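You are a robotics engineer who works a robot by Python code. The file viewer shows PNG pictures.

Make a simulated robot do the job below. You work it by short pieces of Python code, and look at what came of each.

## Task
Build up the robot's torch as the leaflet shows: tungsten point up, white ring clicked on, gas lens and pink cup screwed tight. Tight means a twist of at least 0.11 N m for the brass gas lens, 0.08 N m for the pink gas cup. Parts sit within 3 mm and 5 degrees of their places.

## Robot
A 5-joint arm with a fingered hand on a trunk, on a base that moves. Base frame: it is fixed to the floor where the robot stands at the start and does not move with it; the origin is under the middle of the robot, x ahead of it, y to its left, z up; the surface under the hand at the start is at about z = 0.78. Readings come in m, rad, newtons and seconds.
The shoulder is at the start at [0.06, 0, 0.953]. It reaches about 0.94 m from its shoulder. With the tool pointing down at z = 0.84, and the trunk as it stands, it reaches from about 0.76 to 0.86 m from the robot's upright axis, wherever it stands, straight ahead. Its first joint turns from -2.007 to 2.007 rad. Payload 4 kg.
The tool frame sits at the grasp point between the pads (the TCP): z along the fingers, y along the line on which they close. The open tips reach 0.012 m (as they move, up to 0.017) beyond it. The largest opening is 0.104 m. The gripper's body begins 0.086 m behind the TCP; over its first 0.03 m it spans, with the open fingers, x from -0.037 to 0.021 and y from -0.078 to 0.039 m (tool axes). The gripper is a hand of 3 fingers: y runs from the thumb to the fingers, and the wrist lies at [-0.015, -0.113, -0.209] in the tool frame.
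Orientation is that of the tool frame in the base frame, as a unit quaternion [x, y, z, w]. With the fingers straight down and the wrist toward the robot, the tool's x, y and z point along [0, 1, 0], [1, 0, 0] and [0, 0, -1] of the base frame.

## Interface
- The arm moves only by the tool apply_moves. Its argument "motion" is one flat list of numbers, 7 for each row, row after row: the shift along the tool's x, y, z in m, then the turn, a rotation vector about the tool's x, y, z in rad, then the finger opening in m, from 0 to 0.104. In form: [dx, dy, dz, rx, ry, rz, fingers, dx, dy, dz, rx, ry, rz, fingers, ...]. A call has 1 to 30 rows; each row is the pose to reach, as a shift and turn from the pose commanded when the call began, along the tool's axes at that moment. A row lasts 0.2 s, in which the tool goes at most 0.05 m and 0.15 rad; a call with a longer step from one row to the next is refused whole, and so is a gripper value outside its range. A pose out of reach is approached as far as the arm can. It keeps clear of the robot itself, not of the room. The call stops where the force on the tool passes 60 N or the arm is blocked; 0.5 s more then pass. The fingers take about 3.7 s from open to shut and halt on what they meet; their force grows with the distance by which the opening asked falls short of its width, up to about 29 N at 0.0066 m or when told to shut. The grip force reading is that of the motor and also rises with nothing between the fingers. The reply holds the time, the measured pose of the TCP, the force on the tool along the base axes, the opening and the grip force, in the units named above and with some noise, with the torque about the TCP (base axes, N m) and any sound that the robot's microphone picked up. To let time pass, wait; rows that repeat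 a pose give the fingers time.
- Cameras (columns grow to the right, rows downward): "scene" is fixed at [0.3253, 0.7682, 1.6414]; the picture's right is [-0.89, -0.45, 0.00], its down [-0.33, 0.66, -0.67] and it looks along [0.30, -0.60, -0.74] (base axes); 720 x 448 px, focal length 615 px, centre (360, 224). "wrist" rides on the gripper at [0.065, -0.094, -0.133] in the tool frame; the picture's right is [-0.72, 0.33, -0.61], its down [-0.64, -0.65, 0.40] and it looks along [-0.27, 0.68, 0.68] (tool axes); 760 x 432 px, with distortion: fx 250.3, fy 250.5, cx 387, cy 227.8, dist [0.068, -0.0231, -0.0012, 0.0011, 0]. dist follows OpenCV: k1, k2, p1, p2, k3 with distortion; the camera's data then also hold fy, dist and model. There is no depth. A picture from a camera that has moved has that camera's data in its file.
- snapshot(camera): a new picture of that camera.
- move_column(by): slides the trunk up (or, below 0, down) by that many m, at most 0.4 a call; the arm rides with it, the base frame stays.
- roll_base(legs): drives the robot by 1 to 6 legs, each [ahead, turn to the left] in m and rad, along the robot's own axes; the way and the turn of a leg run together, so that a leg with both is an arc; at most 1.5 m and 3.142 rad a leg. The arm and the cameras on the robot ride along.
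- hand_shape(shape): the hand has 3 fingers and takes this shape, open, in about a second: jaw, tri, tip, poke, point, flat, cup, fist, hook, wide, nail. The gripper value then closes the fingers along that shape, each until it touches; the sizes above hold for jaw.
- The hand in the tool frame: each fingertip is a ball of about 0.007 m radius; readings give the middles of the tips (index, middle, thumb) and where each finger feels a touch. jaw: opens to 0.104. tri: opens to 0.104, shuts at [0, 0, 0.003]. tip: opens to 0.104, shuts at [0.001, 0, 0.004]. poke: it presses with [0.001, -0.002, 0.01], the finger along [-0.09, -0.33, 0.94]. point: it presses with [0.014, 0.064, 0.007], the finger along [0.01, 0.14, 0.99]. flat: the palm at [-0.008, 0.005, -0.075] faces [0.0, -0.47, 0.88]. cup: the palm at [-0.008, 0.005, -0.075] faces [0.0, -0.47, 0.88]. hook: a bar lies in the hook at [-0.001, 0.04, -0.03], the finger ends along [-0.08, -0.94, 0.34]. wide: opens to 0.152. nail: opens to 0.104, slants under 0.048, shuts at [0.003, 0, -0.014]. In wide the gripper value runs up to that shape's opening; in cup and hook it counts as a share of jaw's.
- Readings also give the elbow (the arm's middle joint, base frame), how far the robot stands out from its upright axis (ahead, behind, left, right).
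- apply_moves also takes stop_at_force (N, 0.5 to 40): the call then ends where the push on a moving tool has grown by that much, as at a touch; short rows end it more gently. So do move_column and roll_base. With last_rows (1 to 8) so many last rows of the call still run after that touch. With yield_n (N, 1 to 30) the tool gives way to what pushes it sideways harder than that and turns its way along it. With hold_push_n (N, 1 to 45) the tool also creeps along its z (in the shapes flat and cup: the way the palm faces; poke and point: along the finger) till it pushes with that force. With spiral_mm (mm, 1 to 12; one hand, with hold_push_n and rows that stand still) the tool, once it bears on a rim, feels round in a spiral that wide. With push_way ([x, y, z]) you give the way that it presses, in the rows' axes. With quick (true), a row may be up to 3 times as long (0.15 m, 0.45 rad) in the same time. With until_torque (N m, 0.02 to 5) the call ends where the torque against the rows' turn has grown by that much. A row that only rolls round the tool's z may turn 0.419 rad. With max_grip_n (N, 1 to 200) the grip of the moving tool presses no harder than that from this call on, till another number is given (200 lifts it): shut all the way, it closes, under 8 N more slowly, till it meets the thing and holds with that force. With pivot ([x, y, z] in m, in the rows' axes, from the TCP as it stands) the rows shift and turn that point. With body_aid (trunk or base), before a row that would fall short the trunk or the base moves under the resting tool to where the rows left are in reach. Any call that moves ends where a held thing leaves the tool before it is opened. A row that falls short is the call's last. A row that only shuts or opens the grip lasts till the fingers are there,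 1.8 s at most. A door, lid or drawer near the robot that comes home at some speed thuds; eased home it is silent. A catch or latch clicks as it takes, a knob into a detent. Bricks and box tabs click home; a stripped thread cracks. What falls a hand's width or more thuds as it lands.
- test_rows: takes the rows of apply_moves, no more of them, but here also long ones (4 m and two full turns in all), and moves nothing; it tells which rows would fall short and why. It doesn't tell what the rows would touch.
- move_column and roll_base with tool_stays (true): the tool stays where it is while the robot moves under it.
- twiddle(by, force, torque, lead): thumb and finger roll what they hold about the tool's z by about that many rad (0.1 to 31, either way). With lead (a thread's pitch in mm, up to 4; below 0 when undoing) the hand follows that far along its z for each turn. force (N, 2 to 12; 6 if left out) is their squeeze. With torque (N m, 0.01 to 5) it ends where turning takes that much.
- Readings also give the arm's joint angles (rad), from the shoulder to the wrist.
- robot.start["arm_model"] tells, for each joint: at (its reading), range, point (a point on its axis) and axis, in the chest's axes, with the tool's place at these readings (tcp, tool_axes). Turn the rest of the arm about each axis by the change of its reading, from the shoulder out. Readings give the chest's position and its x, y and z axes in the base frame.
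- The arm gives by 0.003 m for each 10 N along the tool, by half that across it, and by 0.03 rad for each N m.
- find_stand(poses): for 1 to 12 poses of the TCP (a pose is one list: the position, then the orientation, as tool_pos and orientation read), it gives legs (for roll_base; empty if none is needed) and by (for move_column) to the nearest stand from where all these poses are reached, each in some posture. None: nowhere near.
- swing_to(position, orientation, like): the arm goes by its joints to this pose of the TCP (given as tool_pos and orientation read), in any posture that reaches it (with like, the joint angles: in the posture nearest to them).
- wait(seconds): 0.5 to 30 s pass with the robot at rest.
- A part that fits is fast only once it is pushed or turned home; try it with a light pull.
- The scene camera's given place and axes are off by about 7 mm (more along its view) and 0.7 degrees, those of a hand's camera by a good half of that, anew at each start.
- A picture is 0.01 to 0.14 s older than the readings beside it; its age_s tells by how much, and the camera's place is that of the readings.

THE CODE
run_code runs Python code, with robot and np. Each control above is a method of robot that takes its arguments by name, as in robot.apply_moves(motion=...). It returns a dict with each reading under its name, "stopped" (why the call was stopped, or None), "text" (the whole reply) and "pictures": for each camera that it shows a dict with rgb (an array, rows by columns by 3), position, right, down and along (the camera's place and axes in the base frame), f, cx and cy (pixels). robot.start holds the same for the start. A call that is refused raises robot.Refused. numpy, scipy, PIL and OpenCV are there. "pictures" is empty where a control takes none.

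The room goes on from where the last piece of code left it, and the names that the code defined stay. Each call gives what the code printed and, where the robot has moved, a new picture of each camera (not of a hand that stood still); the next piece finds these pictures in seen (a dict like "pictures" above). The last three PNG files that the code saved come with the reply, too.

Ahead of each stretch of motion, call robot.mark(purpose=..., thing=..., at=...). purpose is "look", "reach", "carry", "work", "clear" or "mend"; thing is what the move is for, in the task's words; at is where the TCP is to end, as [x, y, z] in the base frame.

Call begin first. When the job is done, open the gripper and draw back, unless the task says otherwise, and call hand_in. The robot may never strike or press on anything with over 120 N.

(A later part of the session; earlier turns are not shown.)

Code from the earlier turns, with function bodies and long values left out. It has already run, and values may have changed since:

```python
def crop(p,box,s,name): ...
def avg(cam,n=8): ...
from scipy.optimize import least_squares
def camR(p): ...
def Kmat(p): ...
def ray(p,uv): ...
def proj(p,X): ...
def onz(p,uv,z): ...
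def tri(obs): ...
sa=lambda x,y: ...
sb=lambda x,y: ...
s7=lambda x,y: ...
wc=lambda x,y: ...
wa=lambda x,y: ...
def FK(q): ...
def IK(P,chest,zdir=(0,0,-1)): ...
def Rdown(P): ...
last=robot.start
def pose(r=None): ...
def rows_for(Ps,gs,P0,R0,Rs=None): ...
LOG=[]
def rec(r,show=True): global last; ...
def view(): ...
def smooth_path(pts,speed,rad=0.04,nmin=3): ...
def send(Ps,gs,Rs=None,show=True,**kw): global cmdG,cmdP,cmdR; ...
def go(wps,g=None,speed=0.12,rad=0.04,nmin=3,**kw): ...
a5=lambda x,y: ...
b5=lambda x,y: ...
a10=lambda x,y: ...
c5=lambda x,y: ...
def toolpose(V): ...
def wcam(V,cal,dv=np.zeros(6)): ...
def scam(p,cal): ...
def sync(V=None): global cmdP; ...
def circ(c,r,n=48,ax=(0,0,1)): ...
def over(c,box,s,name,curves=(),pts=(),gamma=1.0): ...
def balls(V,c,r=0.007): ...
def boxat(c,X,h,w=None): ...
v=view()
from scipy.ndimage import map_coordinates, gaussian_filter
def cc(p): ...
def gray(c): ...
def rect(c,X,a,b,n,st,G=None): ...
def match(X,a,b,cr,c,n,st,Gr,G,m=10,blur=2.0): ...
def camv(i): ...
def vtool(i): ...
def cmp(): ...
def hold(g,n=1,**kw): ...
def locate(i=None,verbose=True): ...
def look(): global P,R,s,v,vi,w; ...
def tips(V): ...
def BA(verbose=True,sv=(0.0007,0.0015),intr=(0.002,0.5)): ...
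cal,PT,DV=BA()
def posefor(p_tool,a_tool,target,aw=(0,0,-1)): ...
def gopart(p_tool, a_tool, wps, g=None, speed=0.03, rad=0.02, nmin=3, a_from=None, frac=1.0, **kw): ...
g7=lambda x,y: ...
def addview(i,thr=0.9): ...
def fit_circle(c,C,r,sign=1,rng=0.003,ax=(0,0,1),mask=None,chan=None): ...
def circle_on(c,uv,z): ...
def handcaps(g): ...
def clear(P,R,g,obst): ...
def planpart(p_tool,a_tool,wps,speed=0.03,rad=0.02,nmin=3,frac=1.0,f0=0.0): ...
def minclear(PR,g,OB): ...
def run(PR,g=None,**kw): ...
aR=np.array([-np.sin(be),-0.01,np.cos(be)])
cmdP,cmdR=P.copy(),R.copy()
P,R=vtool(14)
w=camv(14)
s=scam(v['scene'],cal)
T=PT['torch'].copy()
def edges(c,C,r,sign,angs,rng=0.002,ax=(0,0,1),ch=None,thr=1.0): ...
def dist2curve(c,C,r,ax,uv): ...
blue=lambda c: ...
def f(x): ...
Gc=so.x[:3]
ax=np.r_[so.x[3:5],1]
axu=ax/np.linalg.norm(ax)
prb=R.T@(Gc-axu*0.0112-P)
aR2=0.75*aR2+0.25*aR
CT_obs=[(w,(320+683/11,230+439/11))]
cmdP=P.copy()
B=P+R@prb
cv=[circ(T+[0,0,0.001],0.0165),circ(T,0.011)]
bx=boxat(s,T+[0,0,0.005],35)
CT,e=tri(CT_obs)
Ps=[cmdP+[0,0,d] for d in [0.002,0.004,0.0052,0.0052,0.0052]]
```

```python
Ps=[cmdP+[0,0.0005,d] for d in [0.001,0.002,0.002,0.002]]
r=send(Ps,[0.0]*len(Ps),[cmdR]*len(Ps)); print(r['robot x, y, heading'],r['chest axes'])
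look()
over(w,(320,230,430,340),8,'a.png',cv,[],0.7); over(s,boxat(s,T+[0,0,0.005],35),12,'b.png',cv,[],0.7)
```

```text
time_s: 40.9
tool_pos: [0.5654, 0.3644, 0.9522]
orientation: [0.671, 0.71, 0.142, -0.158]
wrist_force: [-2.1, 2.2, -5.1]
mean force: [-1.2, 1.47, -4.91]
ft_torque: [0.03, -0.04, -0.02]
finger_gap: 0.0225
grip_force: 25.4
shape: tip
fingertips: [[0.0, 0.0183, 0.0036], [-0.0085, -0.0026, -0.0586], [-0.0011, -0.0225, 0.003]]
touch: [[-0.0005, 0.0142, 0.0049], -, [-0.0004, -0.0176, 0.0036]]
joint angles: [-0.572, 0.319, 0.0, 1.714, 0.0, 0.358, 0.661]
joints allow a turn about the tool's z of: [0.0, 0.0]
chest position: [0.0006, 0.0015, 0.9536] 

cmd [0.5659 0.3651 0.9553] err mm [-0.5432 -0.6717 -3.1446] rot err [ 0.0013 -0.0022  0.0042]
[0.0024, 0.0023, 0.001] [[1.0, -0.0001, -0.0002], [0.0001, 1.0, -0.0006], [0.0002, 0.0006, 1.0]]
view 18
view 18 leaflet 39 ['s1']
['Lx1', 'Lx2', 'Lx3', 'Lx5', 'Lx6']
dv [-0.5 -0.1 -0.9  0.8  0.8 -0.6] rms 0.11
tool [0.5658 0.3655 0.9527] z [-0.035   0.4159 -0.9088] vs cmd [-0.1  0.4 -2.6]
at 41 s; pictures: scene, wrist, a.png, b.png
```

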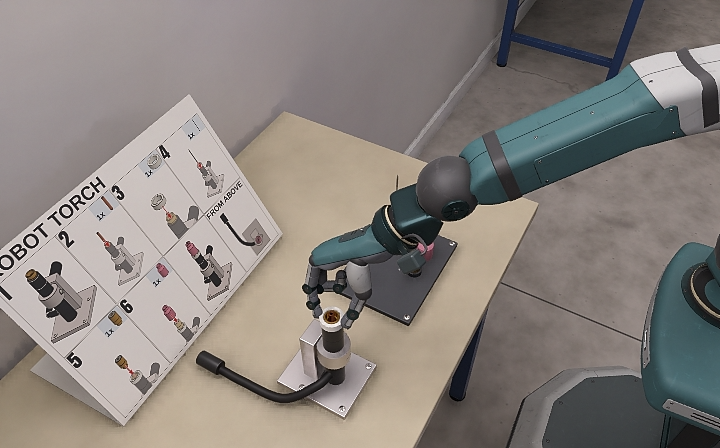

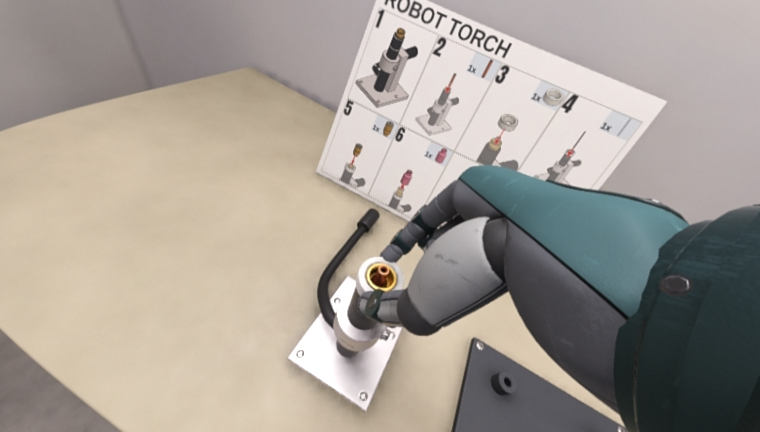

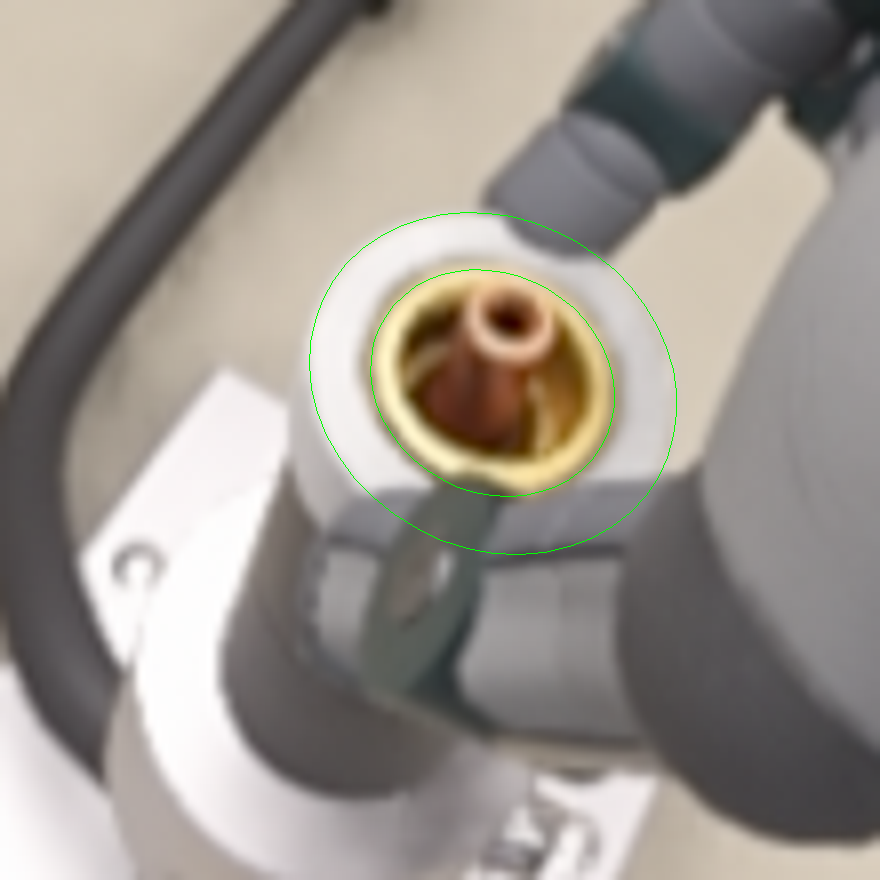

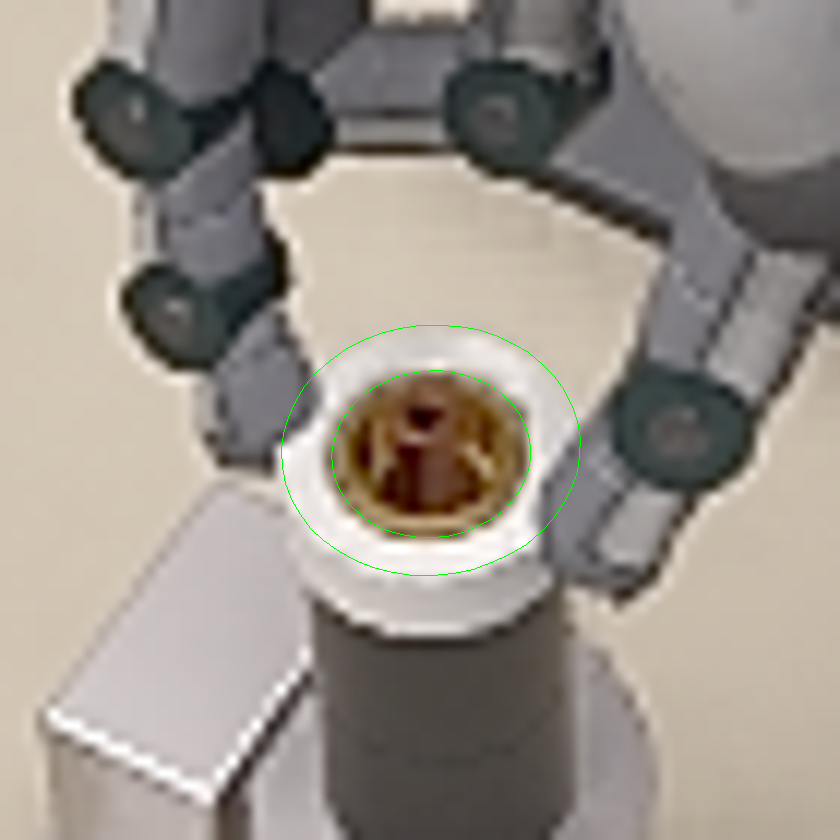

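```python
SH=np.array(last['chest position'][:2])+[0.06,-0.0001]
robot.mark(purpose='clear',thing='white ring',at=[float(x) for x in cmdP+[0,0,0.03]])
send([cmdP+[0,0,-0.002]]*2,[0.0,0.044],[cmdR]*2,show=False)
W=PT['wtip'].copy(); WH=PT['whold'].copy(); Wg=W+(WH-W)*0.21
robot.mark(purpose='reach',thing='tungsten',at=[Wg[0],Wg[1],0.9215])
pw=np.array([0.0005,0.0004,0.0037])
X=cmdP+cmdR@pw
PR=planpart(pw,[0,0,1],[X+[0,0,0.06],(Wg[0],Wg[1],1.0),Wg+[0,0,0.012]],speed=0.09,rad=[0.03,0.04],f0=0.06,frac=0.7)
gs=[0.044 if i<5 else 0.018 for i in range(len(PR))]; print([round(p[2],3) for p,_ in PR])
send([p for p,_ in PR],gs,[r for _,r in PR]); look()
print('pinch off',P+R@pw-Wg)
over(w,(310,230,430,340),10,'a.png',[np.array([W,WH])]+balls(v,w),[],0.7); over(s,boxat(s,Wg-[0,0,0.02],45),12,'b.png',[np.array([W,WH])]+balls(v,s),[],0.7)
```

```text
[np.float64(0.959), np.float64(0.967), np.float64(0.979), np.float64(0.994), np.float64(1.008), np.float64(1.013), np.float64(1.012), np.float64(1.011), np.float64(1.011), np.float64(1.01), np.float64(1.009), np.float64(1.008), np.float64(1.007), np.float64(1.007), np.float64(1.006), np.float64(1.005), np.float64(1.002), np.float64(0.99), np.float64(0.974), np.float64(0.96), np.float64(0.948), np.float64(0.939), np.float64(0.934)]
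time_s: 47.3
tool_pos: [0.5996, 0.063, 0.9332]
orientation: [0.678, 0.735, 0.001, -0.003]
wrist_force: [-0.3, -0.1, -0.2]
ft_torque: [0.03, 0.04, 0.0]
finger_gap: 0.0168
grip_force: 0.0
shape: tip
fingertips: [[0.0008, 0.0152, 0.0047], [-0.0089, -0.0029, -0.0469], [-0.0002, -0.0165, 0.0028]]
joint angles: [-0.087, 0.19, 0.0, 1.88, 0.0, 0.429, 0.009]
joints allow a turn about the tool's z of: [0.0, 0.0]
chest position: [0.0005, 0.0011, 0.9537] 

cmd [0.6016 0.0625 0.9339] err mm [-1.9839  0.4615 -0.706 ] rot err [0.0026 0.0058 0.0031]
view 19
view 19 leaflet 11 ['s1', 's2', 't3']
[]
dv [-0.4 -0.7  0.1 -0.6 -1.4 -1.9] rms 0.1
tool [0.6005 0.0617 0.9333] z [-0.0051  0.0047 -1.    ] vs cmd [-1.1 -0.9 -0.6]
pinch off [-0.0011 -0.0009  0.0114]
at 47 s; pictures: scene, wrist, a.png, b.png
```

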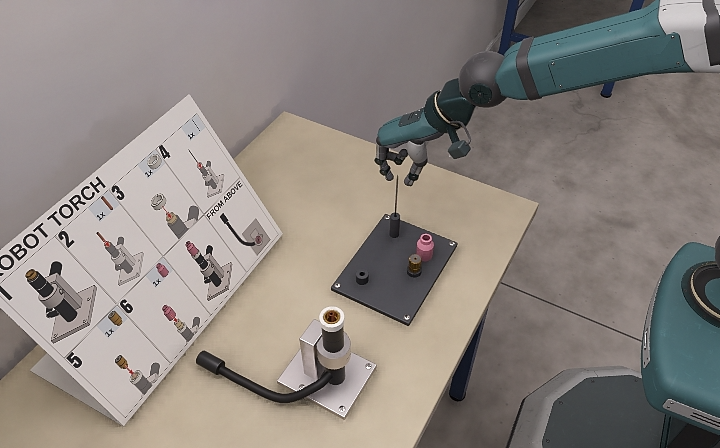

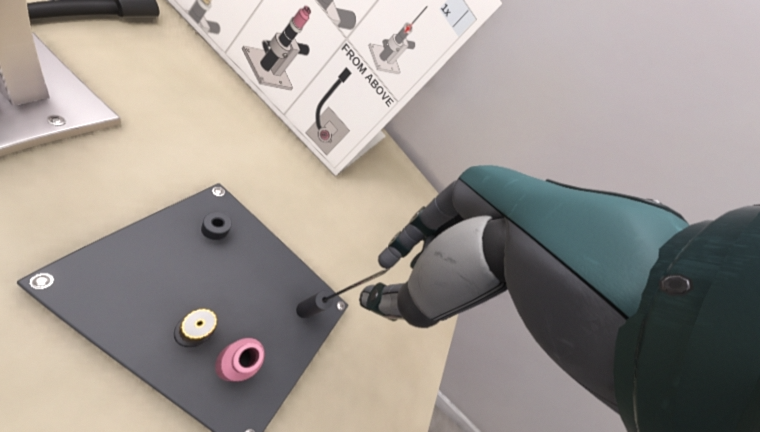

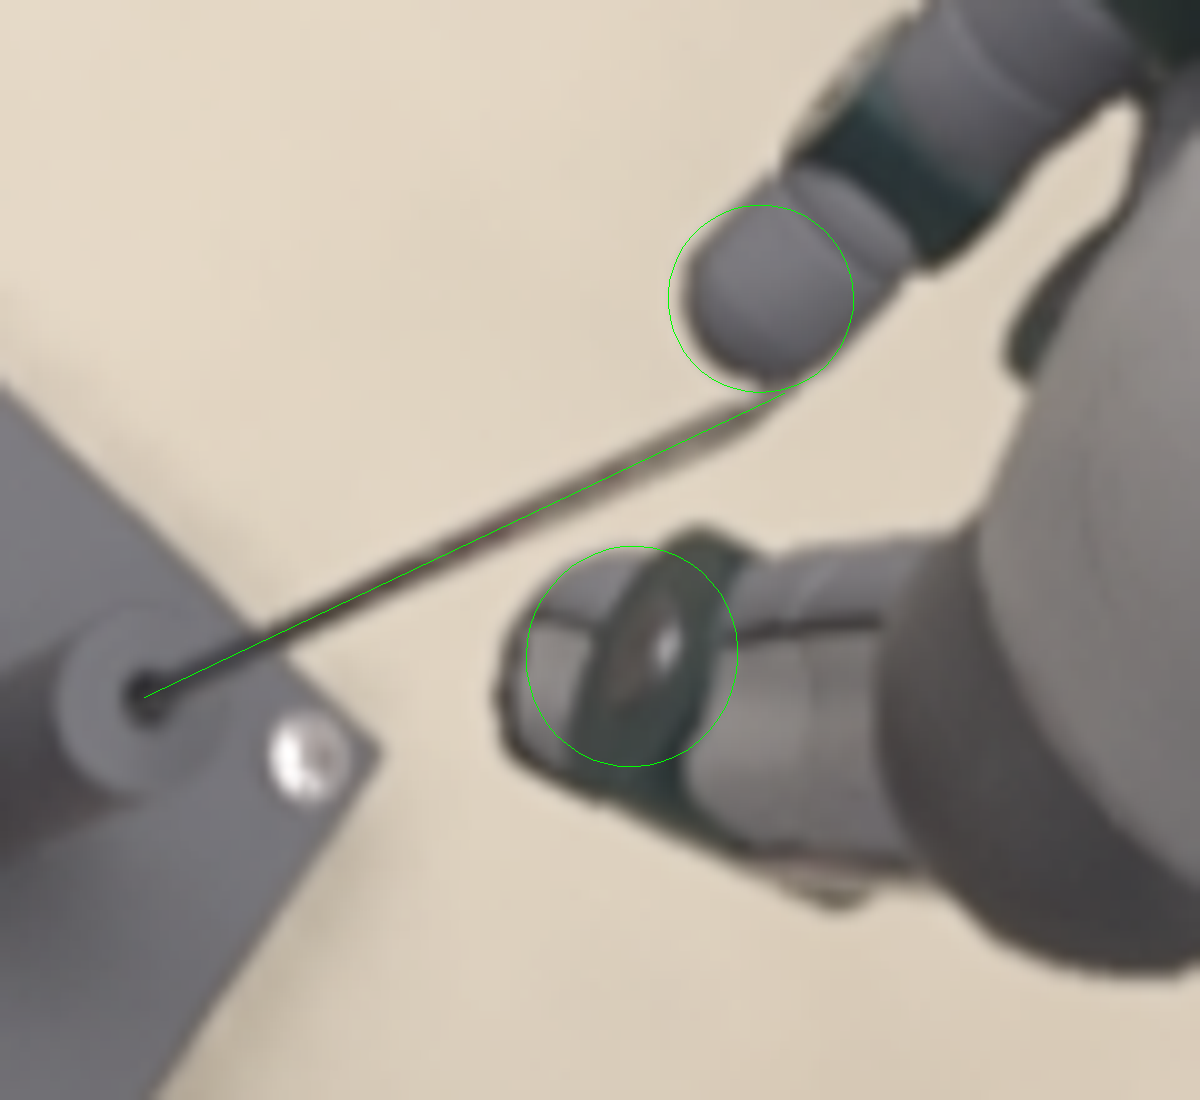

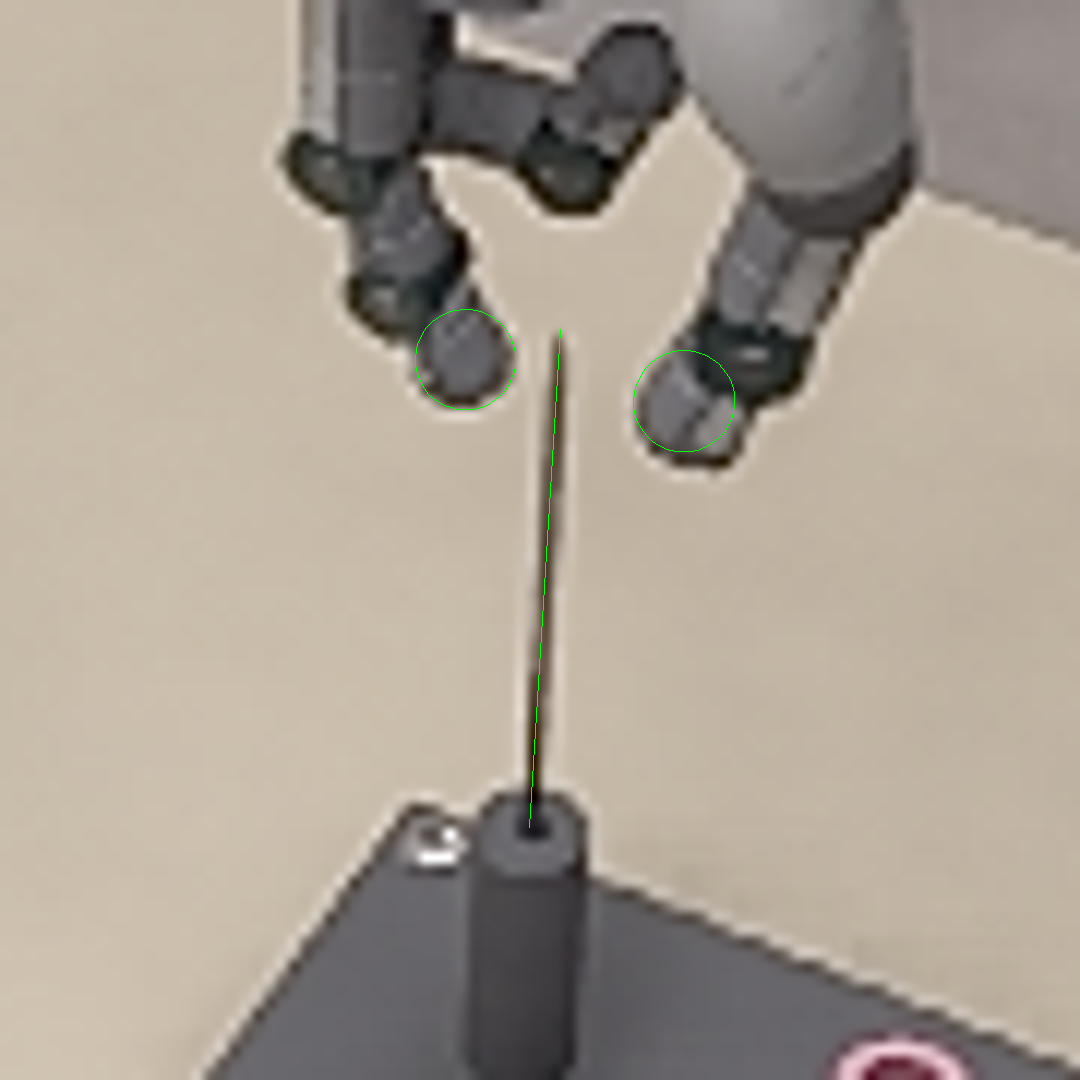

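```python
cmdP=P.copy()
run(planpart(pw,[0,0,1],[Wg],speed=0.02),0.013); look()
d=R.T@(Wg-P-R@pw); print('rod off pinch (tool)',d)
if abs(d[0])<0.0006 and abs(d[1])<0.001:
    cmdP=P.copy(); hold(0.0,2,max_grip_n=12); look()
over(w,(310,230,430,340),10,'a.png',[np.array([W,WH])]+balls(v,w),[],0.7); over(s,boxat(s,Wg-[0,0,0.02],45),12,'b.png',[np.array([W,WH])]+balls(v,s),[],0.7)
```

```text
time_s: 48.4
tool_pos: [0.6015, 0.0637, 0.9222]
orientation: [0.677, 0.736, 0.001, -0.002]
wrist_force: [-0.9, 4.3, 3.0]
ft_torque: [0.02, -0.01, 0.04]
finger_gap: 0.0111
grip_force: 5.4
shape: tip
fingertips: [[0.0035, 0.0039, 0.0012], [-0.0087, -0.0028, -0.0532], [0.0027, -0.0043, 0.0]]
touch: [[-0.0011, 0.0012, 0.0012], -, [-0.0006, 0.0005, 0.0005]]
joint angles: [-0.089, 0.206, 0.0, 1.892, 0.0, 0.4, 0.009]
joints allow a turn about the tool's z of: [0.0, 0.0]
chest position: [0.0002, 0.0014, 0.9537] 

cmd [0.6016 0.0625 0.9219] err mm [-0.0839  1.1615  0.294 ] rot err [0.0012 0.0043 0.0002]
view 20
view 20 leaflet 11 ['s1', 's2', 't3']
[]
dv [-0.1  0.7 -0.4 -1.7 -1.8 -0.9] rms 0.1
tool [0.6016 0.0639 0.923 ] z [-0.0035  0.0043 -1.    ] vs cmd [-0.   1.3  1.1]
rod off pinch (tool) [-0.0014 -0.0001  0.0011]
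at 48 s; pictures: scene, wrist, a.png, b.png
```

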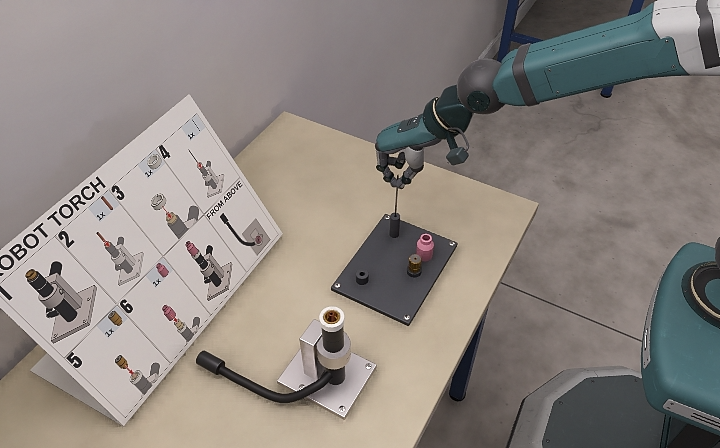

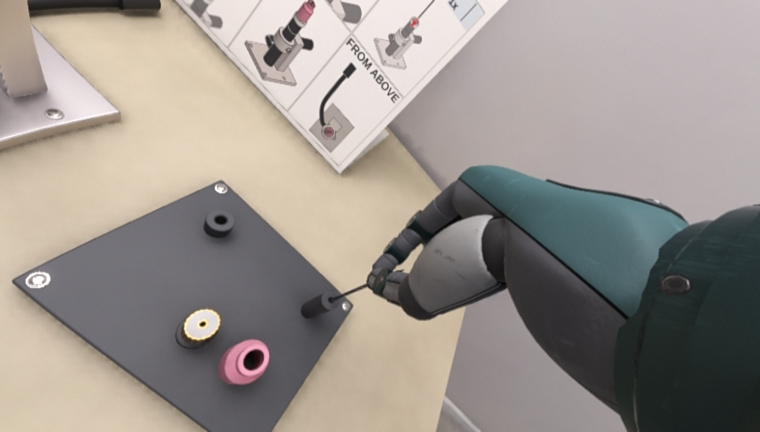

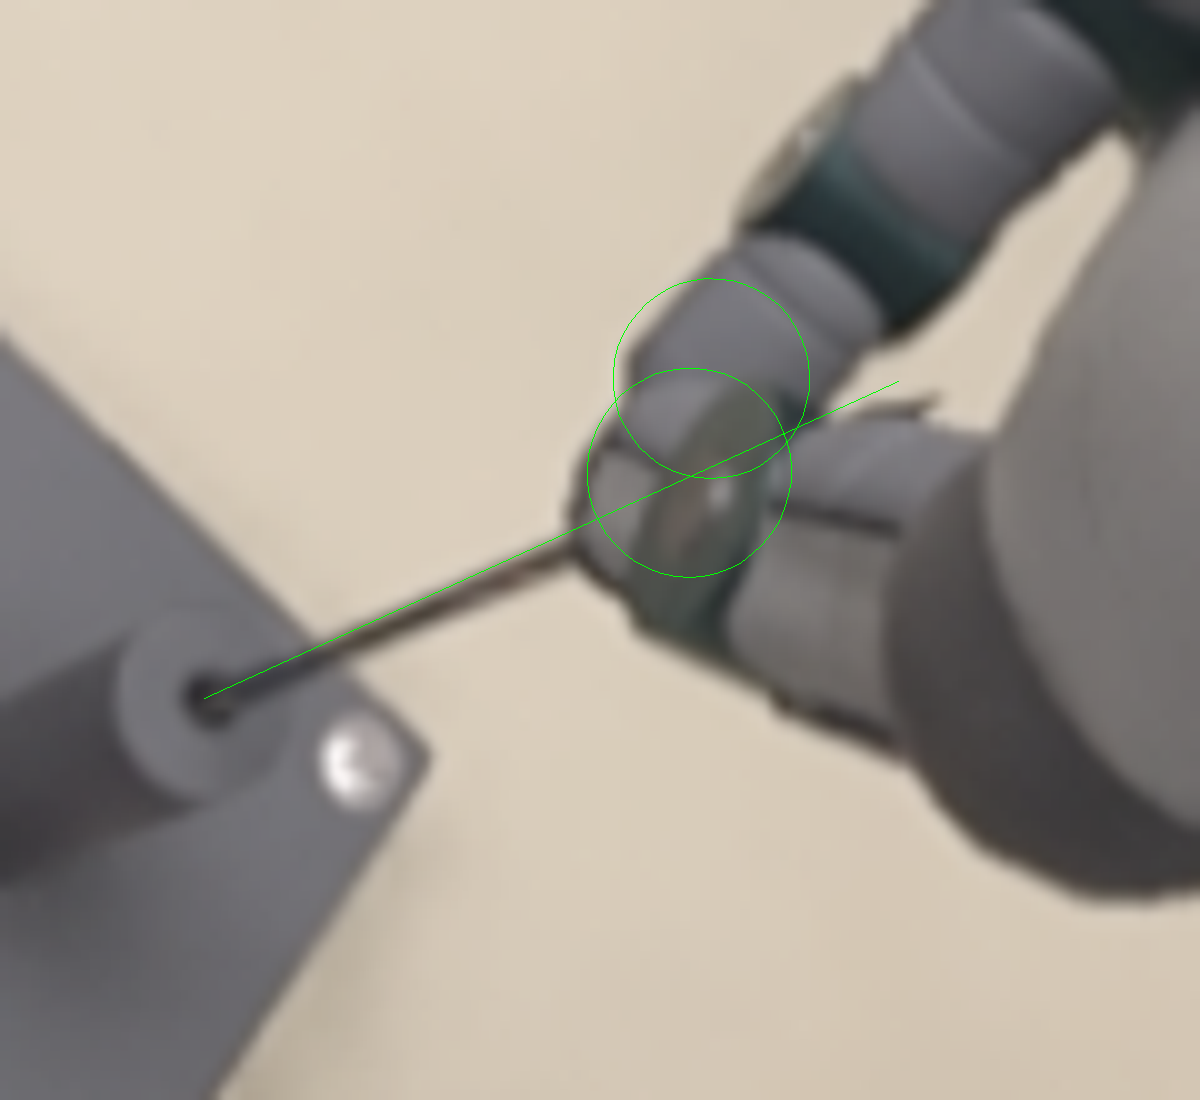

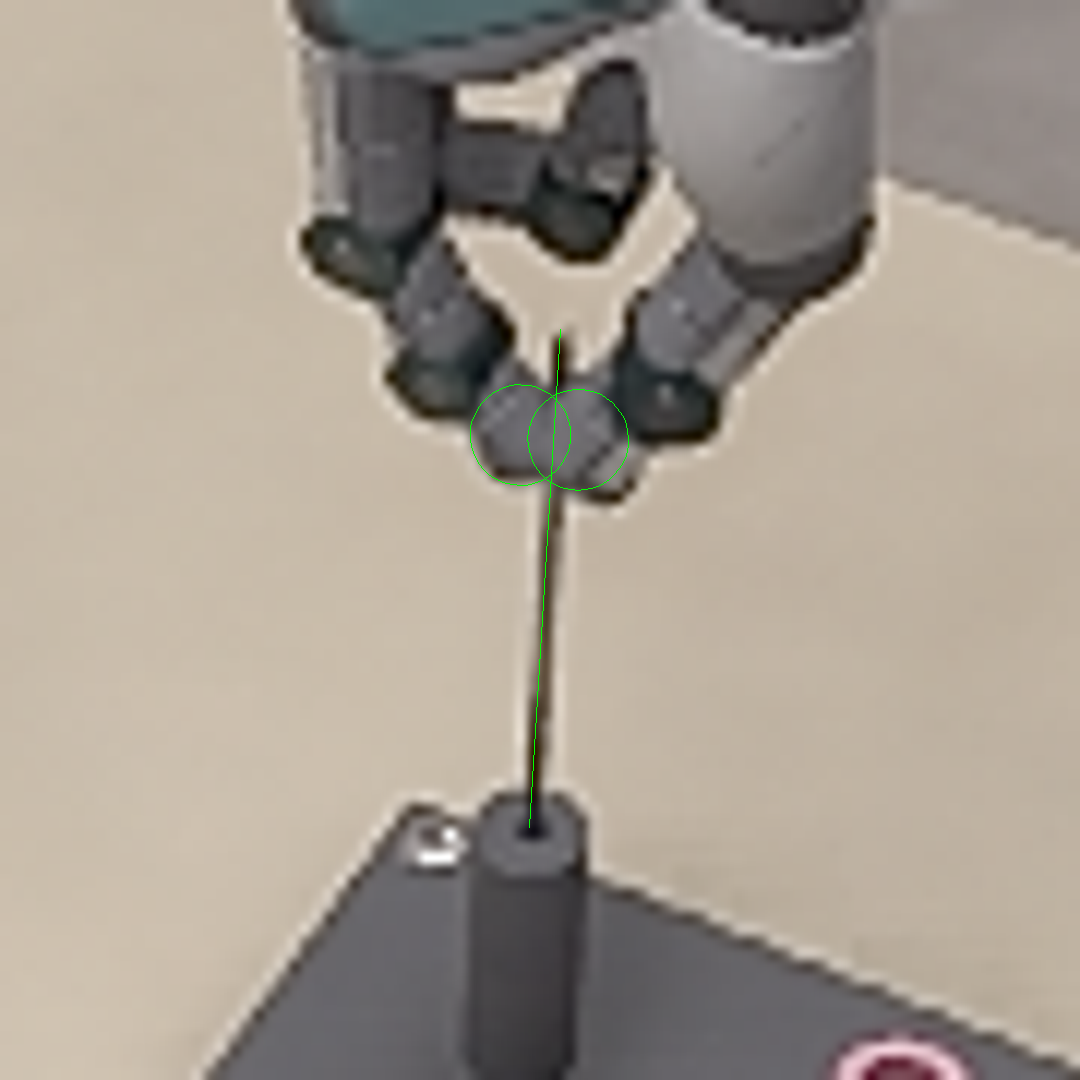

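```python
robot.mark(purpose='mend',thing='tungsten',at=[Wg[0],Wg[1],0.9215])
hold(0.02,1); look()
def ridge(c,A,B,t0,t1,n=40,half=5):
    G_=gray(c); uv=proj(c,[A+(B-A)*t for t in np.linspace(t0,t1,n)]); d=uv[-1]-uv[0]; d/=np.linalg.norm(d); nn=np.array([-d[1],d[0]]); out=[]
    for u in uv:
        t=np.linspace(-half,half,20*half+1); q=u+t[:,None]*nn; p=gaussian_filter(map_coordinates(G_,[q[:,1]-.5,q[:,0]-.5],order=3),3); k=p.argmin()
        if k<25 or k>len(t)-26: continue
        l,r_=p[:k][-35:].max(),p[k:][:35].max()
        if min(l,r_)-p[k]<25 or abs(l-r_)>25: continue
        wgt=np.clip((min(l,r_)+p[k])/2-p,0,None); wgt[:max(0,k-25)]=0; wgt[k+25:]=0; out.append(u+nn*(wgt@t/wgt.sum()))
    return np.array(out)
def fit_rod(obs,A,B):
    def f(x):
        r=[]
        for c,uv in obs:
            a=np.r_[x[:2],A[2]];b=np.r_[x[2:],B[2]]; n=np.cross(a-c['position'],b-c['position']); n/=np.linalg.norm(n)
            r+= [c['f']*ray(c,u)[1]@n for u in uv]
        return np.array(r)
    so=least_squares(f,np.r_[A[:2],B[:2]],x_scale=1e-3,loss='soft_l1',f_scale=0.2); print('n',[len(o[1]) for o in obs],'rms',np.std(so.fun).round(2))
    return np.r_[so.x[:2],A[2]],np.r_[so.x[2:],B[2]]
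A_,B_=W.copy(),WH.copy()
for it in range(2): A_,B_=fit_rod([(w,ridge(w,A_,B_,0.08,0.85,half=7)),(s,ridge(s,A_,B_,0.08,0.9))],A_,B_)
print(A_,B_,W,WH)
Wg=A_+(B_-A_)*0.21; print('rod in tool',R.T@(Wg-P))
over(w,(310,230,430,340),10,'a.png',[np.array([A_,B_])]+balls(v,w),[],0.7); over(s,boxat(s,Wg-[0,0,0.02],45),12,'b.png',[np.array([A_,B_])]+balls(v,s),[],0.7)
```

```text
time_s: 50.1
tool_pos: [0.6016, 0.0635, 0.9222]
orientation: [0.677, 0.736, 0.001, -0.002]
wrist_force: [0.0, -0.8, 0.1]
mean force: [-0.03, 0.47, 0.28]
ft_torque: [-0.03, 0.01, 0.03]
finger_gap: 0.0167
grip_force: 0.1
shape: tip
fingertips: [[-0.0002, 0.0166, 0.0032], [-0.0074, -0.0052, -0.0491], [-0.0006, -0.0168, 0.0023]]
joint angles: [-0.089, 0.206, 0.0, 1.89, 0.0, 0.401, 0.01]
joints allow a turn about the tool's z of: [0.0, 0.0]
chest position: [0.0004, 0.0011, 0.9537] 

cmd [0.6016 0.0625 0.9219] err mm [0.0161 0.9615 0.294 ] rot err [0.0012 0.0043 0.0002]
view 21
view 21 leaflet 11 ['s1', 's2', 't3']
[]
dv [-0.1  0.9 -0.1 -0.9 -1.5 -0.4] rms 0.12
tool [0.6019 0.0634 0.9227] z [-0.0038  0.0054 -1.    ] vs cmd [0.3 0.9 0.8]
n [19, 40] rms 0.06
n [22, 40] rms 0.5
[0.6015 0.0607 0.9394] [0.6019 0.0627 0.8386] [0.6018 0.0631 0.9394] [0.6024 0.063  0.8386]
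rod in tool [-0.0023 -0.0004  0.0044]
at 50 s; pictures: scene, wrist, a.png, b.png
```

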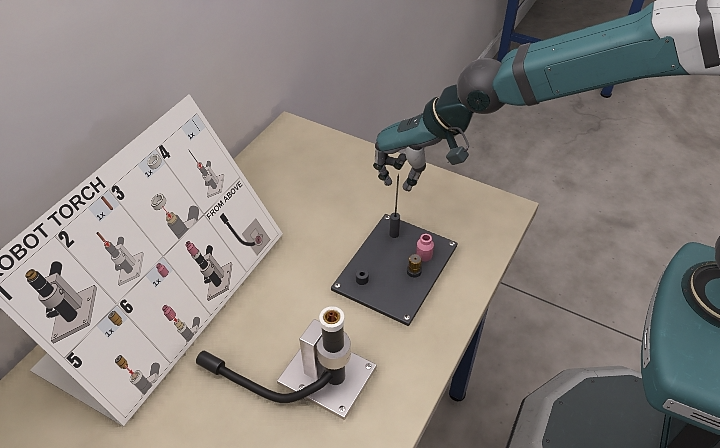

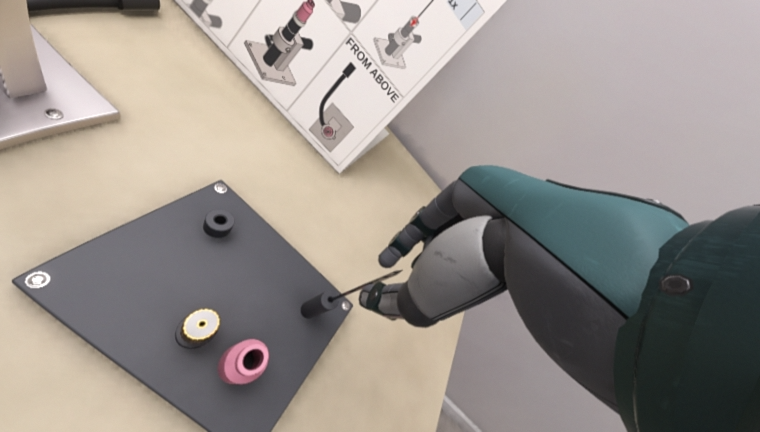

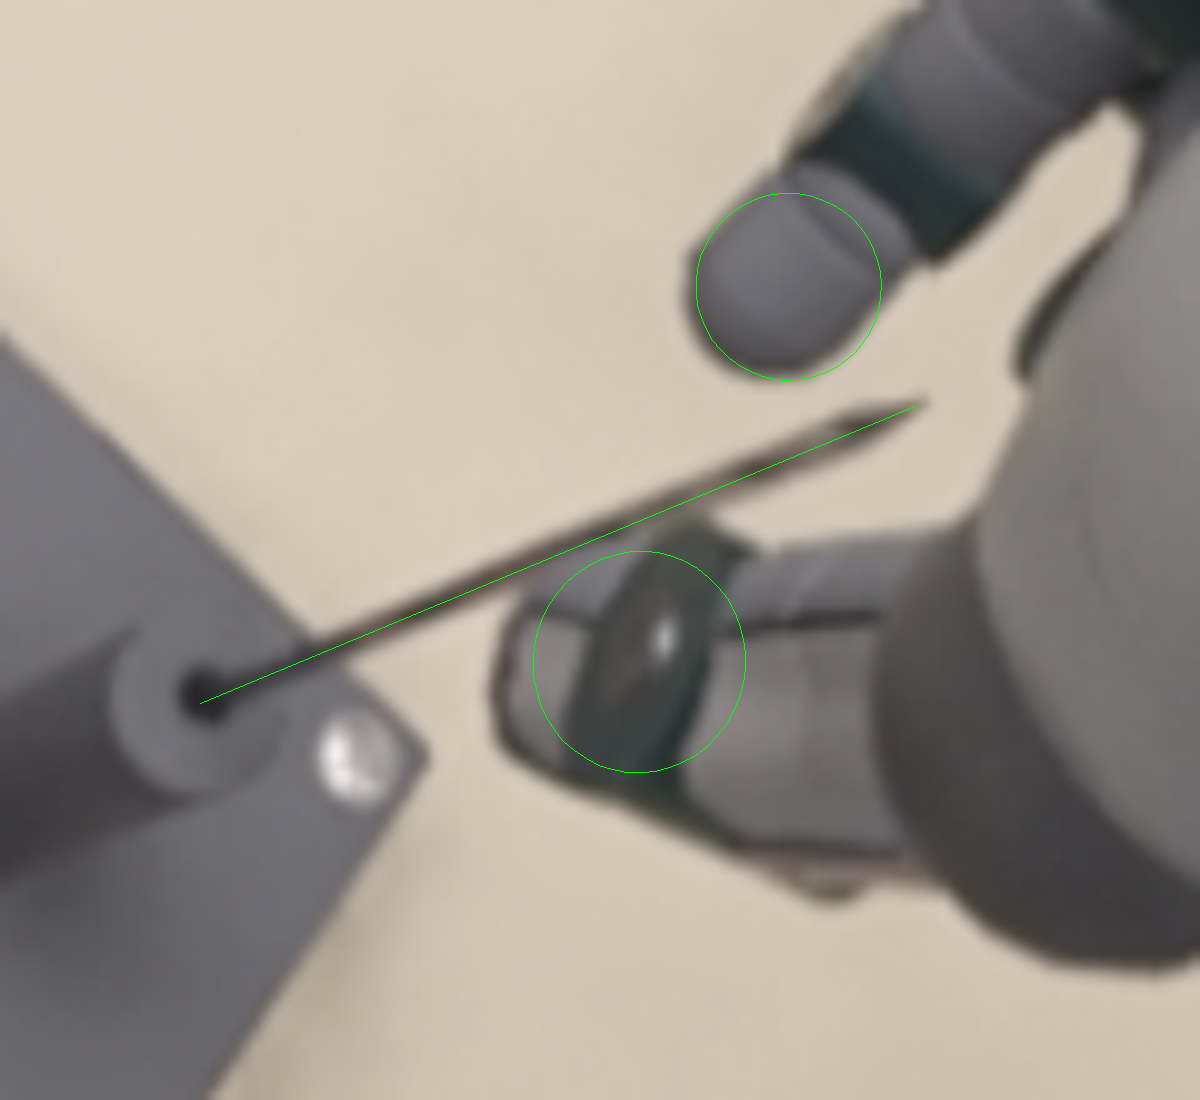

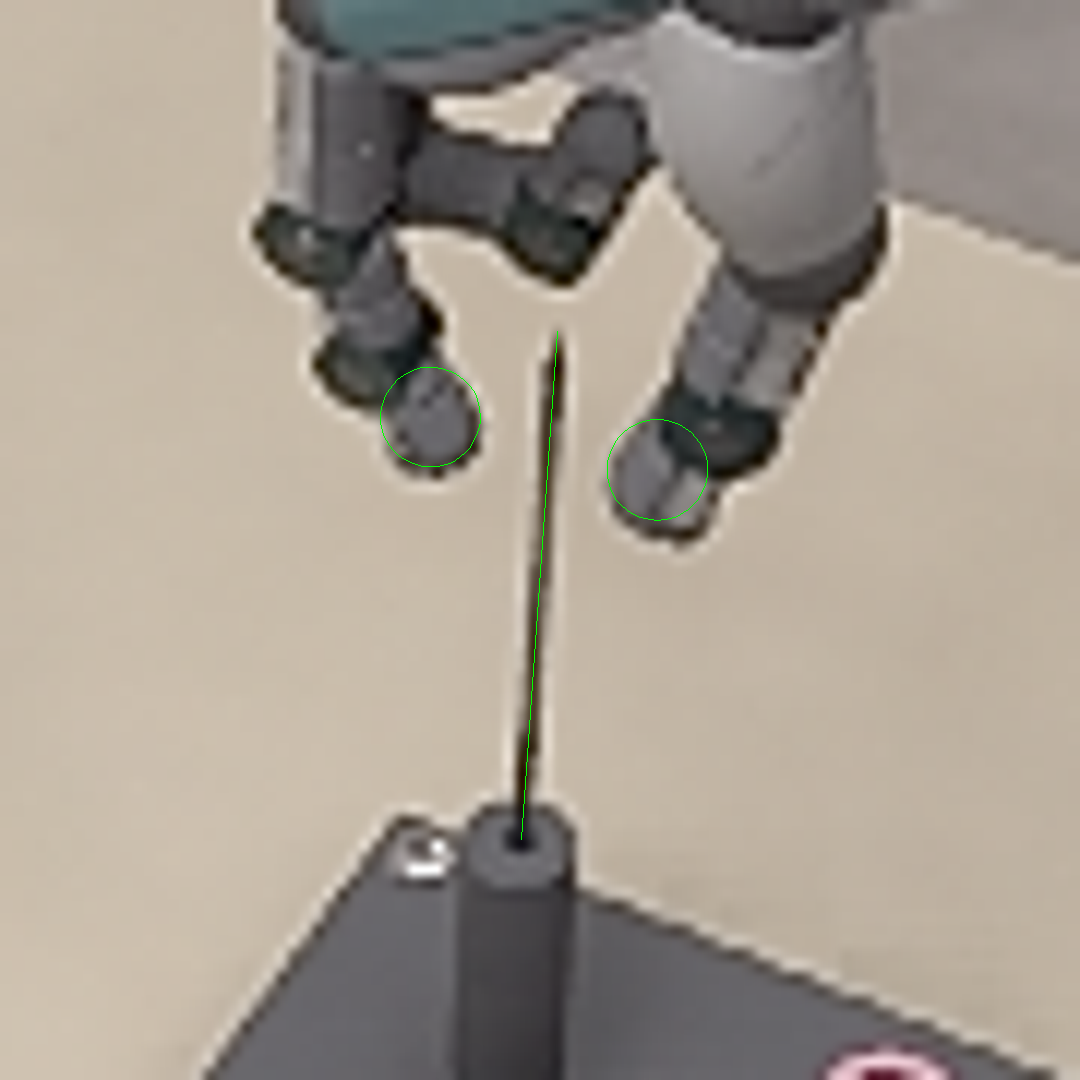

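```python
for it in range(2): A_,B_=fit_rod([(w,np.r_[ridge(w,A_,B_,0.05,0.2,15),ridge(w,A_,B_,0.6,0.78,15)]),(s,ridge(s,A_,B_,0.08,0.9))],A_,B_)
bx=boxat(s,Wg-[0,0,0.02],45)
print(A_,B_, tri([(w,(310+930/10,230+400/10)),(s,(bx[0]+559/12,bx[1]+332/12))]))
X,e=tri([(w,(310+773/10,230+296/10)),(s,(bx[0]+433/12,bx[1]+425/12))]); print('index',R.T@(X-P),e)
b19=boxat(s,W+(WH-W)*0.21-[0,0,0.02],45); P9,R9=vtool(19)
X,e=tri([(camv(19),(310+772/10,230+300/10)),(s,(b19[0]+464/12,b19[1]+361/12))]); print('index',R9.T@(X-P9),e)
print('thumb',R9.T@(onz(s,(b19[0]+686/12,b19[1]+409/12),P9[2]-0.0033)-P9),R.T@(onz(s,(bx[0]+660/12,bx[1]+482/12),P[2]-0.0033)-P))
Wg=A_+(B_-A_)*0.21; print('rod in tool',R.T@(Wg-P))
for l in LOG: print(l['time_s'],l['finger_gap'],l['grip_force'],l['fingertips'][0],l['fingertips'][2])
```

```text
n [26, 40] rms 0.06
n [26, 40] rms 0.06
[0.6015 0.0608 0.9394] [0.6019 0.0627 0.8386] (array([0.6014, 0.0609, 0.9401]), [0.0005, 0.0005])
index [-0.0001  0.0161  0.0046] [0.0001, 0.0001]
index [-0.0001  0.0159  0.0054] [0.0004, 0.0004]
thumb [ 0.0006 -0.0171  0.0034] [ 0.0005 -0.0176  0.0034]
rod in tool [-0.0022 -0.0004  0.0044]
0.9 0.1034 0.1 [0.0018, 0.0572, 0.0037] [0.0001, -0.0589, 0.0016]
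3.8 0.0377 0.0 [-0.0005, 0.0267, 0.0039] [0.0003, -0.0277, 0.0027]
5.7 0.0211 0.0 [0.0006, 0.018, 0.0038] [-0.0001, -0.0186, 0.0032]
6.7 0.0211 0.0 [0.0006, 0.018, 0.0038] [-0.0001, -0.0186, 0.0032]
8.4 0.0044 10.1 [0.0008, 0.008, 0.0044] [0.0002, -0.0091, 0.0037]
13.0 0.0044 10.0 [0.0008, 0.008, 0.0044] [0.0002, -0.0091, 0.0037]
14.0 0.0044 10.0 [0.0008, 0.008, 0.0044] [0.0002, -0.0091, 0.0037]
16.8 0.0044 9.7 [0.0008, 0.008, 0.0044] [0.0002, -0.0091, 0.0037]
18.1 0.0179 0.1 [0.0001, 0.0163, 0.004] [0.0001, -0.0169, 0.0034]
22.7 0.0405 0.0 [0.0002, 0.0281, 0.0046] [0.0003, -0.0285, 0.0029]
25.3 0.0405 0.1 [0.0002, 0.0281, 0.0046] [0.0003, -0.0285, 0.0029]
27.0 0.0406 0.1 [0.0002, 0.0281, 0.0046] [0.0003, -0.0285, 0.0029]
28.5 0.0251 5.7 [-0.0004, 0.02, 0.0049] [0.0005, -0.0232, 0.0035]
29.8 0.0255 5.3 [-0.0002, 0.02, 0.0039] [-0.0008, -0.0241, 0.0027]
34.7 0.0276 5.9 [0.0002, 0.0209, 0.004] [0.0006, -0.0233, 0.0034]
37.4 0.0276 6.1 [0.0002, 0.0198, 0.0042] [0.0006, -0.0233, 0.0034]
39.0 0.0231 24.7 [0.0, 0.0183, 0.0036] [0.0003, -0.022, 0.0032]
40.0 0.0231 24.9 [0.0, 0.0183, 0.0036] [0.0003, -0.022, 0.0032]
40.9 0.0225 25.4 [0.0, 0.0183, 0.0036] [-0.0011, -0.0225, 0.003]
42.3 0.0446 0.1 [0.0013, 0.0289, 0.0036] [-0.0004, -0.03, 0.0028]
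47.3 0.0168 0.0 [0.0008, 0.0152, 0.0047] [-0.0002, -0.0165, 0.0028]
48.4 0.0111 5.4 [0.0035, 0.0039, 0.0012] [0.0027, -0.0043, 0.0]
50.1 0.0167 0.1 [-0.0002, 0.0166, 0.0032] [-0.0006, -0.0168, 0.0023]
at 50 s; pictures: none, as the robot has not moved
```

```python
pw=np.array([0.0003,0.0002,0.004]); cmdP=P.copy()
tgt=Wg+np.array([0,0.0002,0.0])
run(planpart(pw,[0,0,1],[tgt],speed=0.01),0.02); look()
def measrod():
    global A_,B_,Wg
    A_,B_=fit_rod([(w,np.r_[ridge(w,A_,B_,0.05,0.13,10,half=4),ridge(w,A_,B_,0.58,0.76,15)]),(s,ridge(s,A_,B_,0.08,0.9))],A_,B_)
    Wg=A_+(B_-A_)*0.21; print(A_,B_); return R.T@(Wg-P)-pw
d=measrod(); print('rod off pinch (tool)',d)
over(w,(310,230,430,340),10,'a.png',[np.array([A_,B_])]+balls(v,w),[],0.7); over(s,boxat(s,Wg-[0,0,0.02],45),12,'b.png',[np.array([A_,B_])]+balls(v,s),[],0.7)
```

```text
time_s: 50.9
tool_pos: [0.601, 0.0621, 0.9224]
orientation: [0.678, 0.735, 0.001, -0.002]
wrist_force: [0.2, -0.2, 0.0]
ft_torque: [-0.01, 0.01, 0.0]
finger_gap: 0.0187
grip_force: 0.2
shape: tip
fingertips: [[-0.0002, 0.0167, 0.0036], [-0.0082, -0.0043, -0.0468], [-0.0001, -0.0177, 0.0029]]
joint angles: [-0.086, 0.206, 0.0, 1.895, 0.0, 0.396, 0.007]
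joints allow a turn about the tool's z of: [0.0, 0.0]
chest position: [0.0005, 0.0011, 0.9537] 

cmd [0.6014 0.0611 0.9222] err mm [-0.4248  1.046   0.194 ] rot err [0.0012 0.0043 0.0004]
view 22
view 22 leaflet 9 ['s1', 's2']
[]
dv [ 1.1  0.3  0.6  1.3 -0.9 -0.6] rms 0.08
tool [0.6014 0.0611 0.9212] z [-0.0027  0.0035 -1.    ] vs cmd [-0.1  0.  -1. ]
n [23, 40] rms 0.05
[0.6017 0.0601 0.9394] [0.6021 0.0624 0.8386]
rod off pinch (tool) [-0.0009  0.0002 -0.001 ]
at 51 s; pictures: scene, wrist, a.png, b.png
```

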